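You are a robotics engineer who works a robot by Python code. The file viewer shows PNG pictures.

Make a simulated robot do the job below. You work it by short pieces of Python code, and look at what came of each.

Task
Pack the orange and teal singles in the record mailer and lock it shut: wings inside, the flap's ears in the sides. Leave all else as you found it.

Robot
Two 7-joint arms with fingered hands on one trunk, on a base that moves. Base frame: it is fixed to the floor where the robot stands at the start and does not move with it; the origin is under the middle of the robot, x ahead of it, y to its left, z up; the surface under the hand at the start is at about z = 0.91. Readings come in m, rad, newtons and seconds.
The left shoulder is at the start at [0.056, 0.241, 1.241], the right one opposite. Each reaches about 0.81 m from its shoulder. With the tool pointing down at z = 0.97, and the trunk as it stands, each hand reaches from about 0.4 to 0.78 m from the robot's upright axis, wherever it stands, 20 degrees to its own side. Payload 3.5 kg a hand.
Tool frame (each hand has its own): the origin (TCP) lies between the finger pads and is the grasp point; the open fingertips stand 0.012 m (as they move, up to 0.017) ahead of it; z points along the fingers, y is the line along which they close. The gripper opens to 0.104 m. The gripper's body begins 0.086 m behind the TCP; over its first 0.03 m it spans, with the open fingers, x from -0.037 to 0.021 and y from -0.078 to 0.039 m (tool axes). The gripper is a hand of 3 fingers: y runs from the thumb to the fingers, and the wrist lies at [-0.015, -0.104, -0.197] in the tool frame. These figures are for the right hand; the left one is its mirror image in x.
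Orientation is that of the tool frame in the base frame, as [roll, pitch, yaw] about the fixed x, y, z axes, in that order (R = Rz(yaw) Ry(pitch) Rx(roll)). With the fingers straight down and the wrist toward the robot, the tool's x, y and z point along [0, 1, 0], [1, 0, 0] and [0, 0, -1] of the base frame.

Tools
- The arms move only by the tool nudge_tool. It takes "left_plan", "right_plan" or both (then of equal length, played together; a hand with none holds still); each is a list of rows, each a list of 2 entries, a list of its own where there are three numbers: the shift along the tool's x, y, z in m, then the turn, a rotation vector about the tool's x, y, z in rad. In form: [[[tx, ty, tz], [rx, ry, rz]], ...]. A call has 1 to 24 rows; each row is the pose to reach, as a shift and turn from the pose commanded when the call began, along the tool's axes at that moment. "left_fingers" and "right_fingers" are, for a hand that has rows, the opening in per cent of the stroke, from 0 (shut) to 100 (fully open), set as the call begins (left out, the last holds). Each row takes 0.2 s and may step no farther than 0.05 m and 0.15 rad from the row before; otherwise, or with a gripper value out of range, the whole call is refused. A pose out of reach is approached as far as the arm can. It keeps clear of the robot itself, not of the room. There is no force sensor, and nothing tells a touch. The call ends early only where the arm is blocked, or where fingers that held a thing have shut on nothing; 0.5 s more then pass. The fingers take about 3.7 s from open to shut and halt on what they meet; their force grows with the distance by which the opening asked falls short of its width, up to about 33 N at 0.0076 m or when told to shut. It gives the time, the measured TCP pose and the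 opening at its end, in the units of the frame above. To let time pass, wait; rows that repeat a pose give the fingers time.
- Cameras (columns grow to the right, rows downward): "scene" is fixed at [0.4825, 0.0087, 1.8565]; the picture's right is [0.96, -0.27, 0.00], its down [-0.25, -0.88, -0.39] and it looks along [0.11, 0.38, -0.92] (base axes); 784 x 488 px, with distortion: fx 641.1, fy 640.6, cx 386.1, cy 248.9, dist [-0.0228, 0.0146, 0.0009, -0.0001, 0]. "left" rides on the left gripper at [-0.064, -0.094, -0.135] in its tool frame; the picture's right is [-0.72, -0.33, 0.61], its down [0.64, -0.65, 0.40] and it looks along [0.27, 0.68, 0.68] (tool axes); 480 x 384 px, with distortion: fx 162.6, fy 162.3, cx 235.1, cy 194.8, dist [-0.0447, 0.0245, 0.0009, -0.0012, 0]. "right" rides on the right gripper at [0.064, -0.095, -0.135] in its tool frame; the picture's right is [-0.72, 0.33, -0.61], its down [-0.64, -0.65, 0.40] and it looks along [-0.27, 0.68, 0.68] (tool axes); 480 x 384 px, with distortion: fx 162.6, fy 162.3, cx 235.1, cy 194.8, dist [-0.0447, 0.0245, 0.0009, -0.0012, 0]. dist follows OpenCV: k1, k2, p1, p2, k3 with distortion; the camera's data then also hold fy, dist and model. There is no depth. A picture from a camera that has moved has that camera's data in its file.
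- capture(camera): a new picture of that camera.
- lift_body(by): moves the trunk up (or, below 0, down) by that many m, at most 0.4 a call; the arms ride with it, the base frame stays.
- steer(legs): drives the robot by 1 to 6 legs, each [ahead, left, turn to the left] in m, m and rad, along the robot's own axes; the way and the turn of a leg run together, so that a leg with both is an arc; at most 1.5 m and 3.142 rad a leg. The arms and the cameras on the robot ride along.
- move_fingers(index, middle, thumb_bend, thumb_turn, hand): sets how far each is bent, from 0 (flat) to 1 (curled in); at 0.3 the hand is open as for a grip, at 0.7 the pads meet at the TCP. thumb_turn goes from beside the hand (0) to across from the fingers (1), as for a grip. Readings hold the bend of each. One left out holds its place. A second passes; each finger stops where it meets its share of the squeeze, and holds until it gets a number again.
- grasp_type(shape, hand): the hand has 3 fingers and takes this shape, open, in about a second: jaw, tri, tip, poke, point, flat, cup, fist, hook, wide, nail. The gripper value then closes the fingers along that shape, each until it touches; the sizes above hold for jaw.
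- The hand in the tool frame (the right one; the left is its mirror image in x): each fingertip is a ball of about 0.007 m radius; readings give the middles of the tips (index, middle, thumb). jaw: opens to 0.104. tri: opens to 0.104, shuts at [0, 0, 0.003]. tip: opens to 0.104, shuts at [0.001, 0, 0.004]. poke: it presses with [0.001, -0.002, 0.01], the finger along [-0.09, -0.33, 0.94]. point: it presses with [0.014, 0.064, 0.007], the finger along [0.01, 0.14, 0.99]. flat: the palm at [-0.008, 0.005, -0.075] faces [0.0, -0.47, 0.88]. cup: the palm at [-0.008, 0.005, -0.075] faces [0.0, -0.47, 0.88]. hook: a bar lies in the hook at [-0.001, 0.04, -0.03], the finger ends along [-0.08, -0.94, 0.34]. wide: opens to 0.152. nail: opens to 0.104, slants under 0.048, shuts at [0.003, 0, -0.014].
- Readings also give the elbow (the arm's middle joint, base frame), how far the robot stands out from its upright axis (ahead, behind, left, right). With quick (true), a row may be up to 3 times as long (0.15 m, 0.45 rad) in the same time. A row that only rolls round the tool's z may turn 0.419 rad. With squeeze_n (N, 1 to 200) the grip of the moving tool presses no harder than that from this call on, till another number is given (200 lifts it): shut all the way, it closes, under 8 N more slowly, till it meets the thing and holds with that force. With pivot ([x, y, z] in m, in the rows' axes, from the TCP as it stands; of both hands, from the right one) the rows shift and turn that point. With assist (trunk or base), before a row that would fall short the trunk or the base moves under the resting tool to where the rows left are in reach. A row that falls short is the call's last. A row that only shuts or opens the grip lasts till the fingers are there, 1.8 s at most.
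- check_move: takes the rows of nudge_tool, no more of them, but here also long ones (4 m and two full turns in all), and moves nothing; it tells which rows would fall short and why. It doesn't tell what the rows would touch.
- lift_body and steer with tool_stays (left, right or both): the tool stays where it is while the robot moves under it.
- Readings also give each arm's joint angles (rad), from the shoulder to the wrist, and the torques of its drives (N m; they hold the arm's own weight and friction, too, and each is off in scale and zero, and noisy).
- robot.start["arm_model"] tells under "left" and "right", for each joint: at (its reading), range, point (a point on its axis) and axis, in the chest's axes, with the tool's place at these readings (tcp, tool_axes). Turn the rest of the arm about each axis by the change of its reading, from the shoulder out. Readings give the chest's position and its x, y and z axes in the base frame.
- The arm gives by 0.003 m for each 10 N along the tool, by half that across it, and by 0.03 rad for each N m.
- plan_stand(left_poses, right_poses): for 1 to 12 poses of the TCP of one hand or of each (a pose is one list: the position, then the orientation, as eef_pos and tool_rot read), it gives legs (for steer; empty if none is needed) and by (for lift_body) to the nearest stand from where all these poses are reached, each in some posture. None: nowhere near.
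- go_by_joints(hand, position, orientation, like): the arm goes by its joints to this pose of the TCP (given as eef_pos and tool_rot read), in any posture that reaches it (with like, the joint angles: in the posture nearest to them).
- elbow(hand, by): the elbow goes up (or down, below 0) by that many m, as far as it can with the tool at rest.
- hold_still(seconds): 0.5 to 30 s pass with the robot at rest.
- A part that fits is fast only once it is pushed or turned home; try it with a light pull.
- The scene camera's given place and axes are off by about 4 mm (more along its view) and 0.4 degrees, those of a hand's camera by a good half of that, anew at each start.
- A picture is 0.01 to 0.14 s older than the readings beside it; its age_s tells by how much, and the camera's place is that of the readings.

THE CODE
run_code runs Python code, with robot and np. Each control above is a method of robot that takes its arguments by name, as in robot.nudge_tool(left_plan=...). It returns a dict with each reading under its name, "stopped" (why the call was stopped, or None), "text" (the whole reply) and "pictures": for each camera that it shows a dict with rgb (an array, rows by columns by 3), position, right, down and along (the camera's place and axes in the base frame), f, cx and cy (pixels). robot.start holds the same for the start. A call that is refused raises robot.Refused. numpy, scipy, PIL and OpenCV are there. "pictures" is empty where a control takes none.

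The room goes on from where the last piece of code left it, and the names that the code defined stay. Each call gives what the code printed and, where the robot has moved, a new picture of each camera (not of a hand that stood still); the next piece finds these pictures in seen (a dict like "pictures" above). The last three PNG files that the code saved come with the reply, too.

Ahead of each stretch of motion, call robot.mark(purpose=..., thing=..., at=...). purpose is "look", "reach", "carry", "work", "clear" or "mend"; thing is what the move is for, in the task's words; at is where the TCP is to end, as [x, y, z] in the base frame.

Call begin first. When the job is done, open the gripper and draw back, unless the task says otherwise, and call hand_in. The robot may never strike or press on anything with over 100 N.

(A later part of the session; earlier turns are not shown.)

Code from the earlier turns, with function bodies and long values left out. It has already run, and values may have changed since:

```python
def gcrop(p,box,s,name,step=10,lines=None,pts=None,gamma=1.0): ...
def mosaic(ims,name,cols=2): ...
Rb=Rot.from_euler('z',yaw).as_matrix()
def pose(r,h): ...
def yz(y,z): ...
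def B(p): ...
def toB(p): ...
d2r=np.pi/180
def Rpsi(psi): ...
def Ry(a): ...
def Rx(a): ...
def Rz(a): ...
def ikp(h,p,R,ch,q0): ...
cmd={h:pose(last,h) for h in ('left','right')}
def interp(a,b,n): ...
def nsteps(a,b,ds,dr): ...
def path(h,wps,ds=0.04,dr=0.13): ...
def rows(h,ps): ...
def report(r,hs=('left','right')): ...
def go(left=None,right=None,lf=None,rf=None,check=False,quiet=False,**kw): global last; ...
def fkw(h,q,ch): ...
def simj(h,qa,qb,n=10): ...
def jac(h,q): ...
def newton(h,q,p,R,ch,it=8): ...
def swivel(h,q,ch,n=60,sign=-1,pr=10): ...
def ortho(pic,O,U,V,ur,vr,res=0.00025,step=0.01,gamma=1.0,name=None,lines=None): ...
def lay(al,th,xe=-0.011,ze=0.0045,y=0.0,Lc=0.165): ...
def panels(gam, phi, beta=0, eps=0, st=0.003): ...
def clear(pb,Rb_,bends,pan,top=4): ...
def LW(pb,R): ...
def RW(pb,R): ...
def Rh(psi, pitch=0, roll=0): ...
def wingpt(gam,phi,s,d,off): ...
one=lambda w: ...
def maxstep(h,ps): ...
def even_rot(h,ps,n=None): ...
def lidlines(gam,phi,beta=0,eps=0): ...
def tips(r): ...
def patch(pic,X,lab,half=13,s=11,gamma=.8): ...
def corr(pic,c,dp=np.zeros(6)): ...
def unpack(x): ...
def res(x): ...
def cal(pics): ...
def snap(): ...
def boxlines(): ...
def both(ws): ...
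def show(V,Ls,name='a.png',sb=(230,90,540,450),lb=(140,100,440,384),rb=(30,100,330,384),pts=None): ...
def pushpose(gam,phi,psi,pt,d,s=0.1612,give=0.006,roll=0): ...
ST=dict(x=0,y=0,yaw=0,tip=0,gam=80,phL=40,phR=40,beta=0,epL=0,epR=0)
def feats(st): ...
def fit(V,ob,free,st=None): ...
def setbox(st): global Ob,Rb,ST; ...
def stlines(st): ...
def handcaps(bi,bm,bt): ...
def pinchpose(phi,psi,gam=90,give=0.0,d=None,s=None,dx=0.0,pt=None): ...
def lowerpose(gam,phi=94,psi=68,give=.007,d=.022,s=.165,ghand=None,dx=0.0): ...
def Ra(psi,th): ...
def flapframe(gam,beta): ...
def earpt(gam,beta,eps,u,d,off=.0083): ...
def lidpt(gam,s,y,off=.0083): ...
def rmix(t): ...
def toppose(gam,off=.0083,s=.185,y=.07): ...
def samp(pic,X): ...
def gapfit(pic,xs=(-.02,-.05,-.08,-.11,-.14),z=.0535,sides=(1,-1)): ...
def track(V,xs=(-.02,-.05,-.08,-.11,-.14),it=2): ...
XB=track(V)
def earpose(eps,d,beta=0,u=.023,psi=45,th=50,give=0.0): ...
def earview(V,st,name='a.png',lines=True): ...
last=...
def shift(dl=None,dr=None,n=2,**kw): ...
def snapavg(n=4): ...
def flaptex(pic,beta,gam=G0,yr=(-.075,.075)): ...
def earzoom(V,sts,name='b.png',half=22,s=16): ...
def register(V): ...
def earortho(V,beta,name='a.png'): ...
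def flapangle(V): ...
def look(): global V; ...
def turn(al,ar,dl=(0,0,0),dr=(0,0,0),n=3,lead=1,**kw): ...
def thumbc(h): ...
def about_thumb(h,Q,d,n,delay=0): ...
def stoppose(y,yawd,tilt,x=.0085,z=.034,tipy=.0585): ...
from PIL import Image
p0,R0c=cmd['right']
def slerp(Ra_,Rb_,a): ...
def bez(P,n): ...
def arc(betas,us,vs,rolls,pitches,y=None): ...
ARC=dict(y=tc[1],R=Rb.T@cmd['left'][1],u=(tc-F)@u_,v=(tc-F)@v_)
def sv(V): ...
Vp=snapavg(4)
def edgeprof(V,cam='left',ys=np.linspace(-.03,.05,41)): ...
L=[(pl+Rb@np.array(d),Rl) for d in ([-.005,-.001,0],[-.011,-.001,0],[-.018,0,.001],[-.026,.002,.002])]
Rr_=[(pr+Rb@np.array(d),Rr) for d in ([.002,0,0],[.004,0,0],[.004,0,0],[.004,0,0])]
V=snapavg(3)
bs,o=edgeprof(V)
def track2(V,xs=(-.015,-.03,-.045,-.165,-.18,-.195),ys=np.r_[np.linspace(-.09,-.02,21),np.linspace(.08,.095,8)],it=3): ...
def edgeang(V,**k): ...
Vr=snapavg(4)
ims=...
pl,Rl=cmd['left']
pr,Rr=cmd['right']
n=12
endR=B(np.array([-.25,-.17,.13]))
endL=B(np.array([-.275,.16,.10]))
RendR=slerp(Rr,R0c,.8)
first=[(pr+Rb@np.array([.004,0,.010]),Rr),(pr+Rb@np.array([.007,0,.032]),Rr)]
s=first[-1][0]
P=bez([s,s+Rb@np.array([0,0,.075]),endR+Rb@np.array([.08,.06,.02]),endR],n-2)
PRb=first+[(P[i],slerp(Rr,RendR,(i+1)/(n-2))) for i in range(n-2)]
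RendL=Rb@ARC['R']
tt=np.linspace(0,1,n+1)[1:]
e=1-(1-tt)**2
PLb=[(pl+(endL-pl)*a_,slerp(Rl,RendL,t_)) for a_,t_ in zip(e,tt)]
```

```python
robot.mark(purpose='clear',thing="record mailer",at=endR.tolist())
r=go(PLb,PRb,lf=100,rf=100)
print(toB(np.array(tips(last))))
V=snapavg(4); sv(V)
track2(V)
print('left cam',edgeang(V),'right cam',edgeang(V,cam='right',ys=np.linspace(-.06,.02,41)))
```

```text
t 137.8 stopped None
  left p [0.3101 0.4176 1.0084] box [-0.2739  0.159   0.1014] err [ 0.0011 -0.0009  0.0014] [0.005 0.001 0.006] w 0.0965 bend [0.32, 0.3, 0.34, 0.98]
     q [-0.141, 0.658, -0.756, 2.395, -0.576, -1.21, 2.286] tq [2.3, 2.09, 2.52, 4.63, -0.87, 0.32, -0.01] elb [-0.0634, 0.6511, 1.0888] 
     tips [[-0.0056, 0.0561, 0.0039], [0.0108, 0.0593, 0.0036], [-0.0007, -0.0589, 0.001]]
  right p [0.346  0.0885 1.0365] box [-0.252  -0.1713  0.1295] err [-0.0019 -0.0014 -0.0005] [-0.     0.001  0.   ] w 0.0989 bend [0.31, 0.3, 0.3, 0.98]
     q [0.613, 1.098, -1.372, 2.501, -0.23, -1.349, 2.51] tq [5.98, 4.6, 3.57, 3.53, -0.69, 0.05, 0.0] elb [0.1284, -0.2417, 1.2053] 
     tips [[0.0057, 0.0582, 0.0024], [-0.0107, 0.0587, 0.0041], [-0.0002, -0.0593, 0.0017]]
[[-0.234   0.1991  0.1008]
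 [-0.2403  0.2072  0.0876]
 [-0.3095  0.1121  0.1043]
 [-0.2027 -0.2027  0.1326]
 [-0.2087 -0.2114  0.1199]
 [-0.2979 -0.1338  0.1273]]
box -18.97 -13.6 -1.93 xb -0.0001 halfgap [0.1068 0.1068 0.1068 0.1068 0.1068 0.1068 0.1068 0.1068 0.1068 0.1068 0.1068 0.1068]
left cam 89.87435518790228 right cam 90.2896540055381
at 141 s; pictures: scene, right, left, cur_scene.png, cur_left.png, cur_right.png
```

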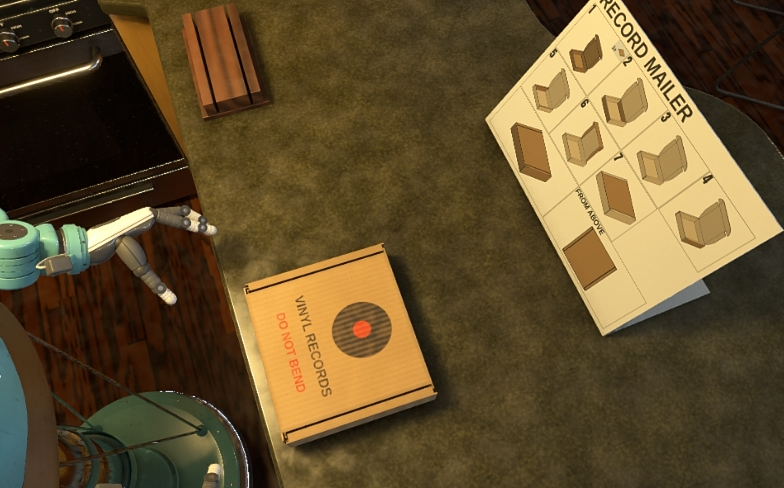

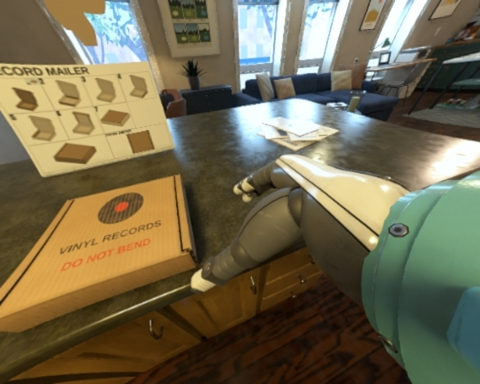

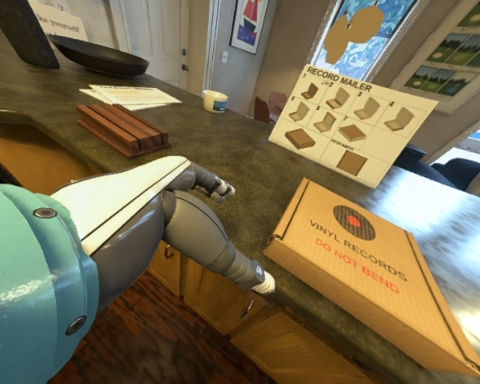

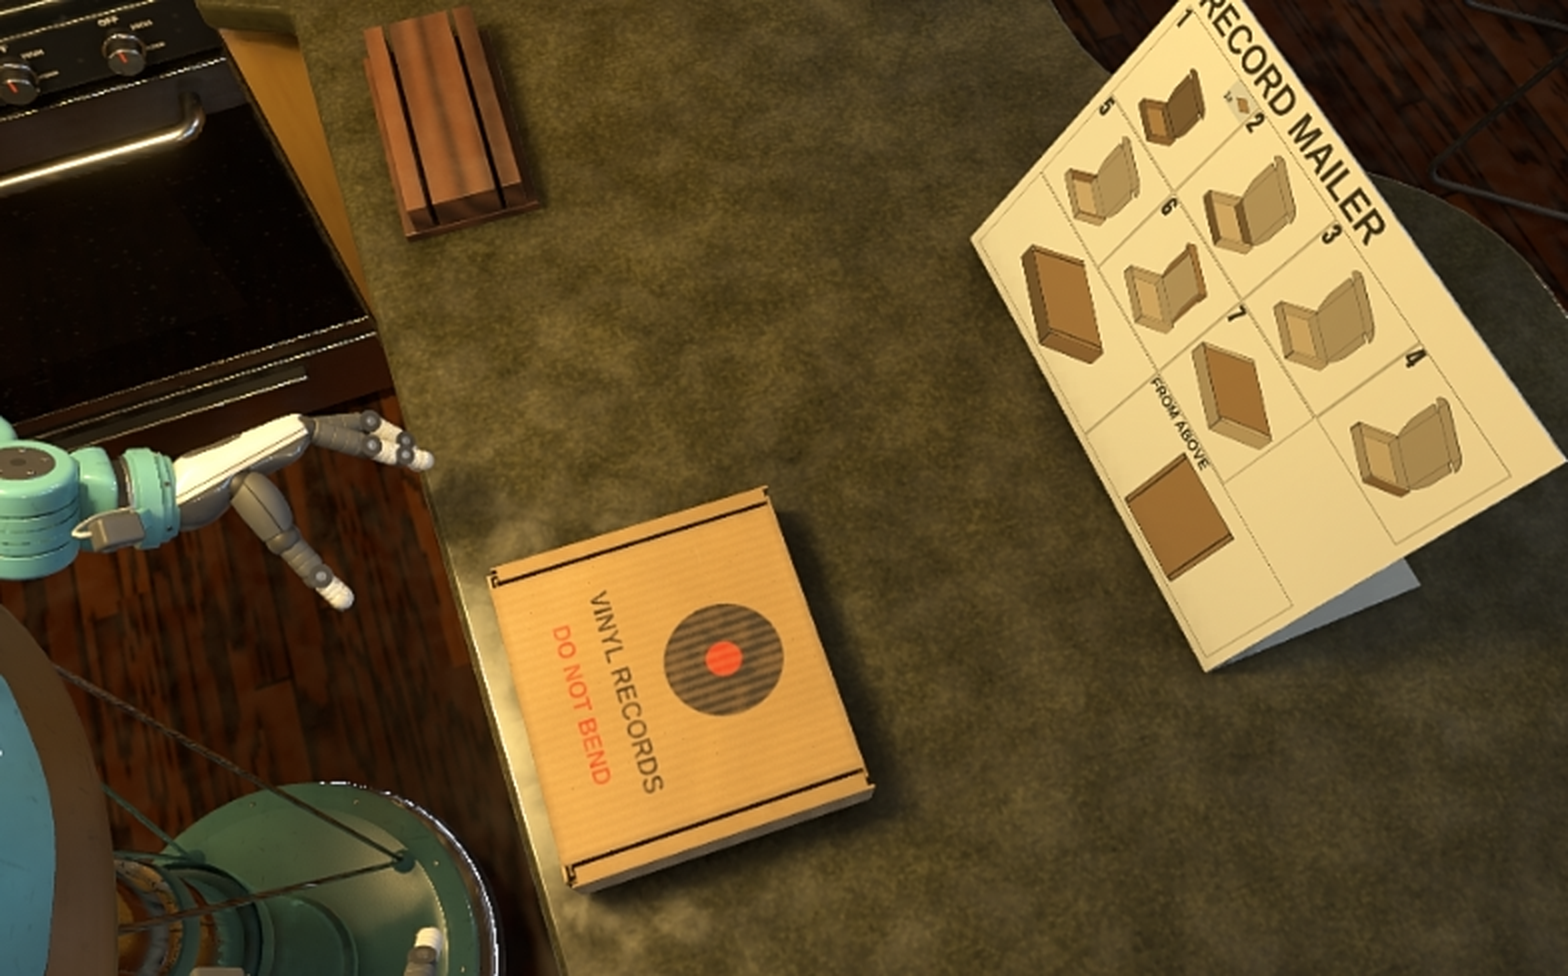

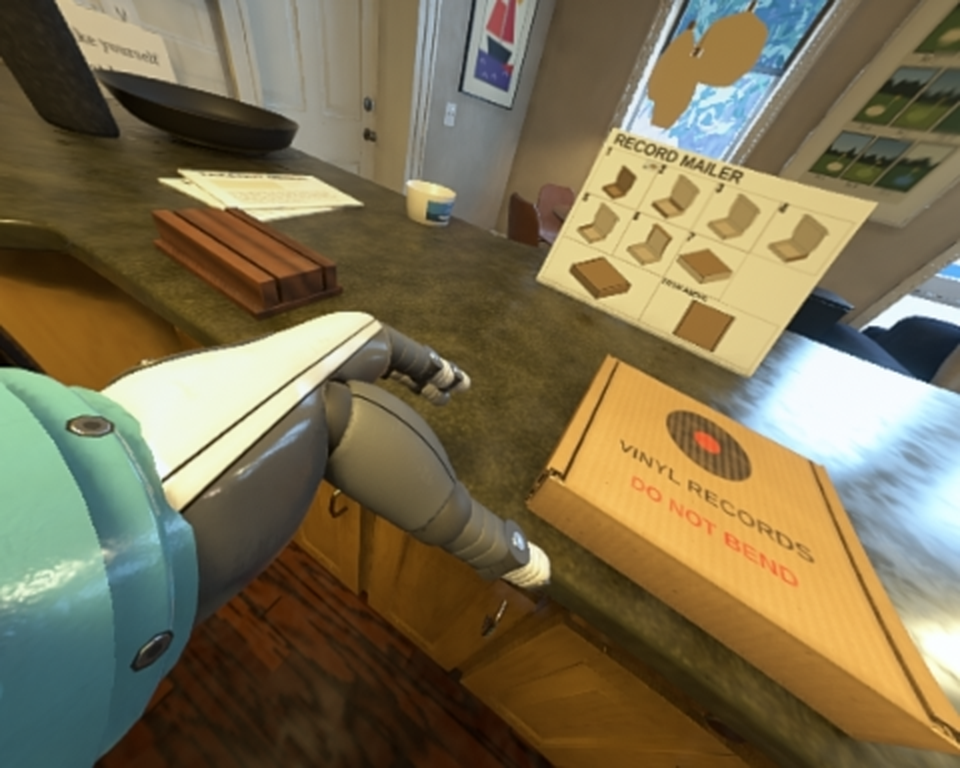

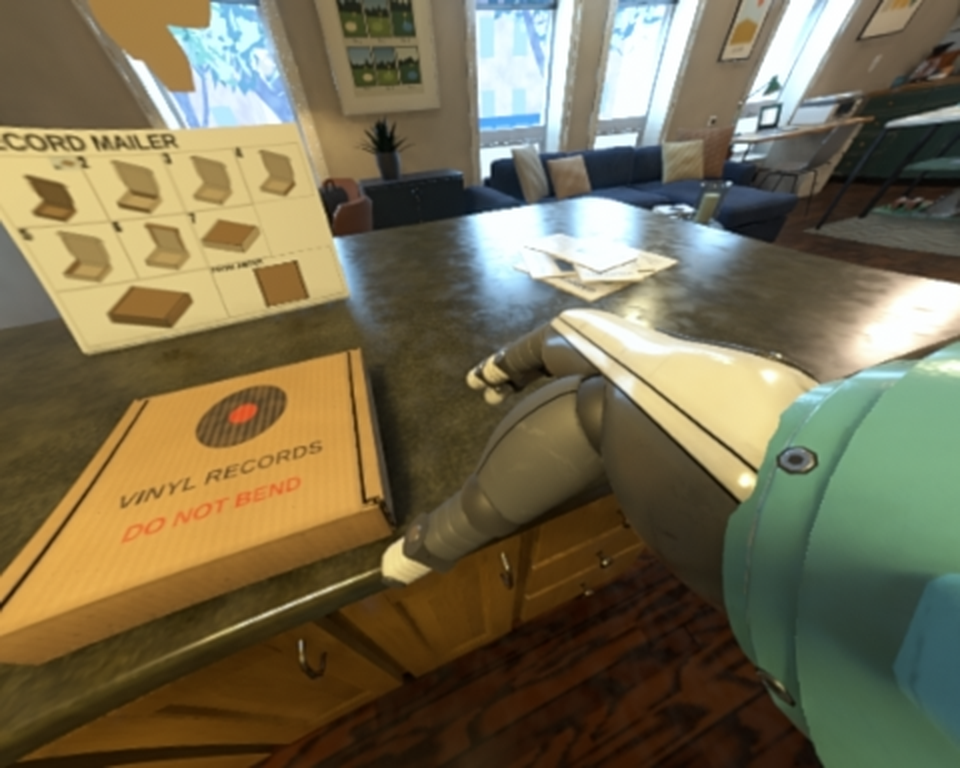

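```python
W=snapavg(6)
track2(W)
print('left cam',edgeang(W),'right cam',edgeang(W,cam='right',ys=np.linspace(-.06,.02,41)))
mosaic([gcrop(W['left'],(245,205,315,275),10,None,step=100),gcrop(W['right'],(155,210,225,280),10,None,step=100),gcrop(W['scene'],(230,255,300,325),10,None,step=100),gcrop(W['scene'],(265,390,335,460),10,None,step=100)],'corners.png')
s0=robot.start['pictures']['scene']['rgb']
Image.fromarray(np.hstack([np.array(s0).astype(np.uint8),W['scene']['rgb'].astype(np.uint8)])).save('cmp.png')
```

```text
box -18.97 -13.6 -1.93 xb -0.0001 halfgap [0.1068 0.1068 0.1068 0.1068 0.1068 0.1068 0.1068 0.1068 0.1068 0.1068 0.1068 0.1068]
left cam 89.8882208377005 right cam 90.7405443783246
at 146 s; pictures: corners.png, cmp.png
```

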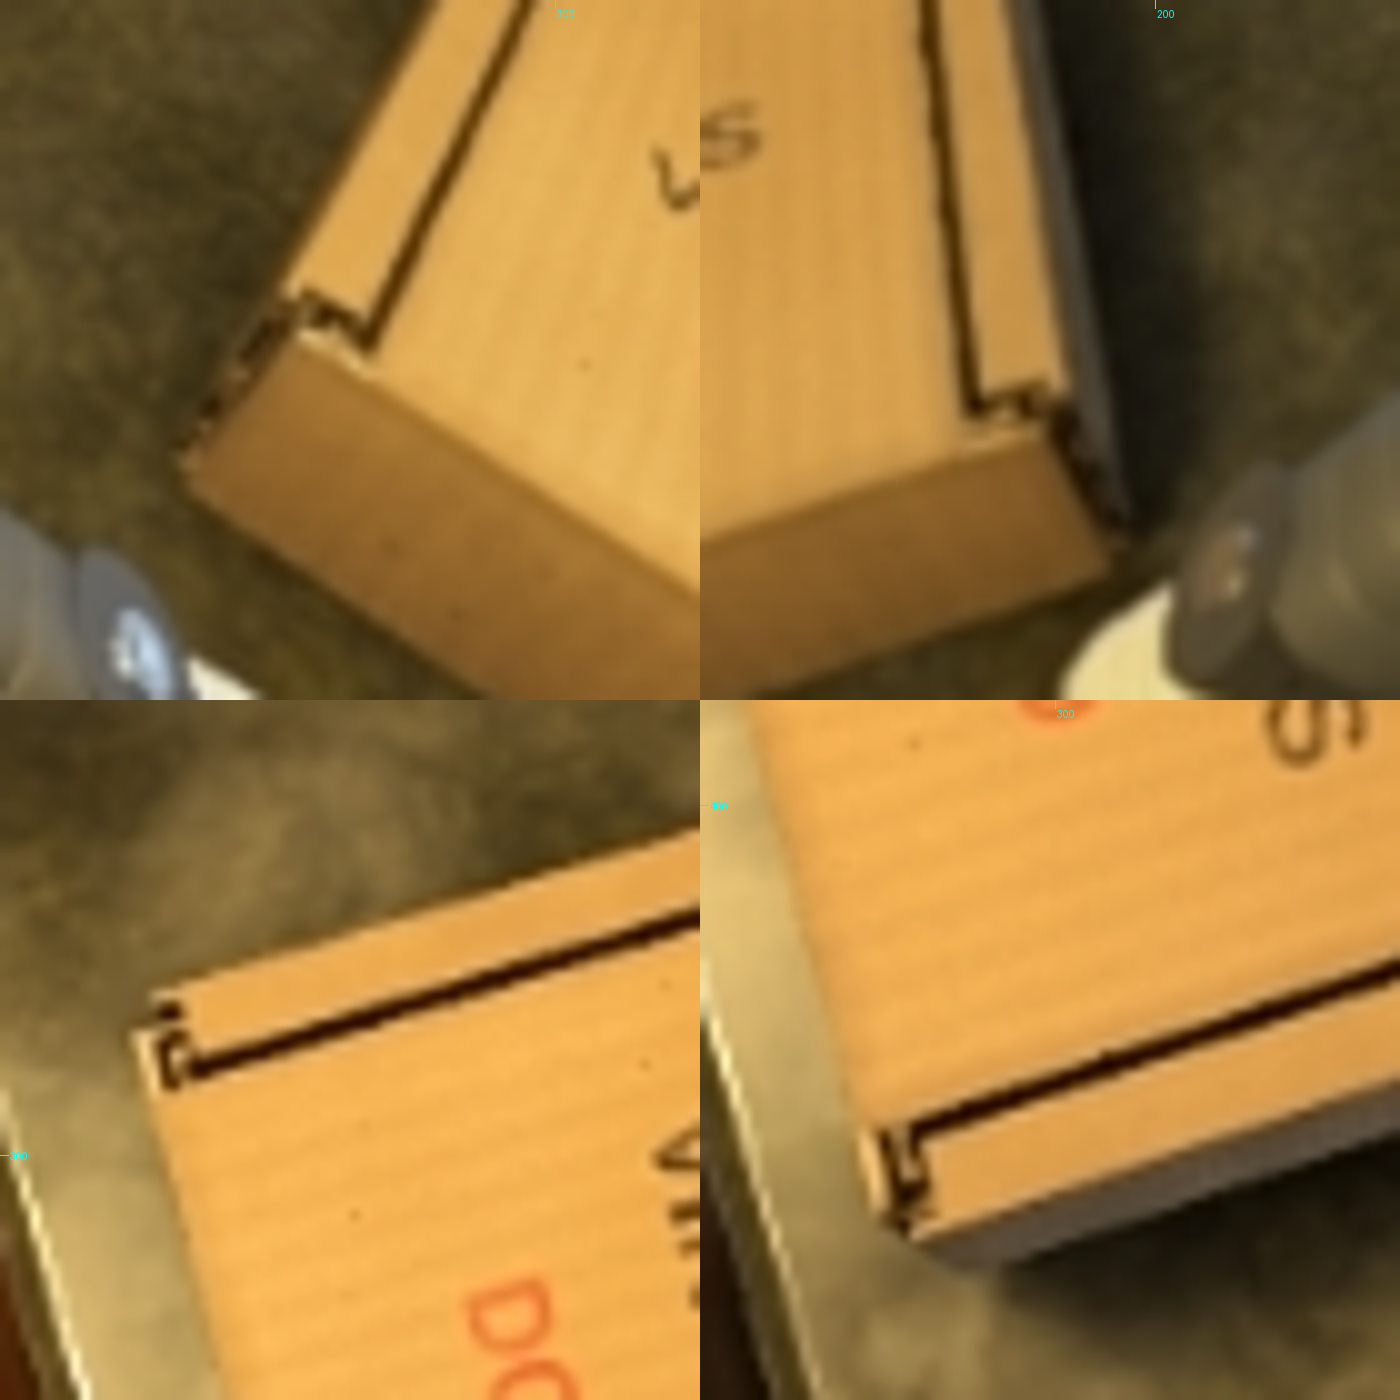

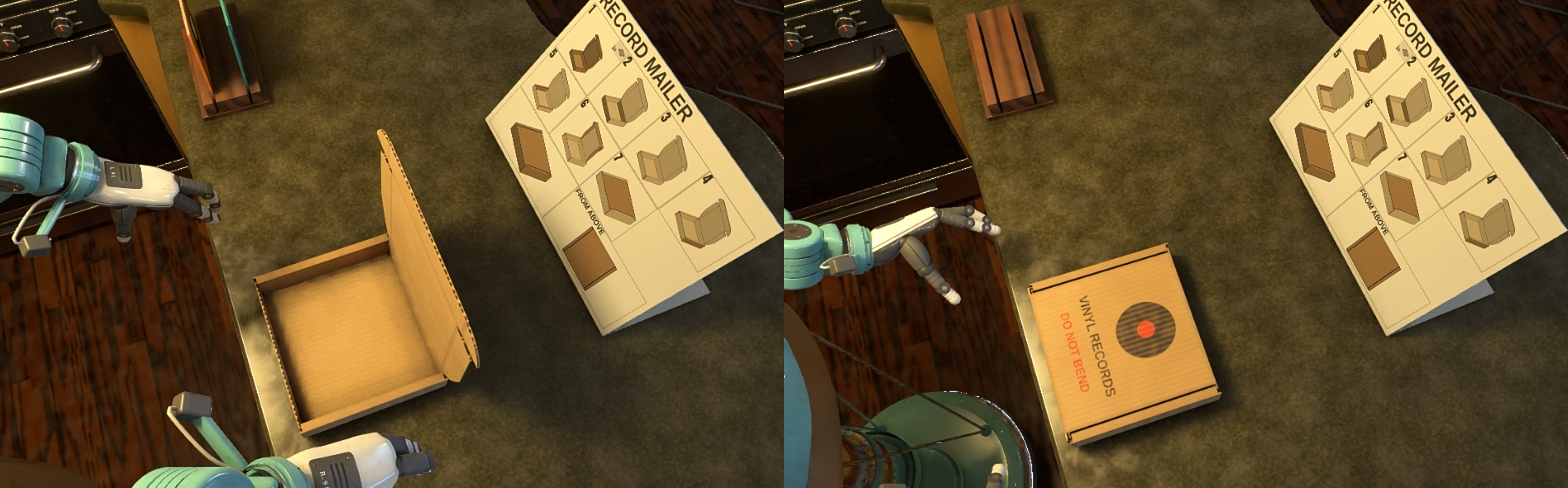

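Request:
hand_in()

```text
Handed in.
```

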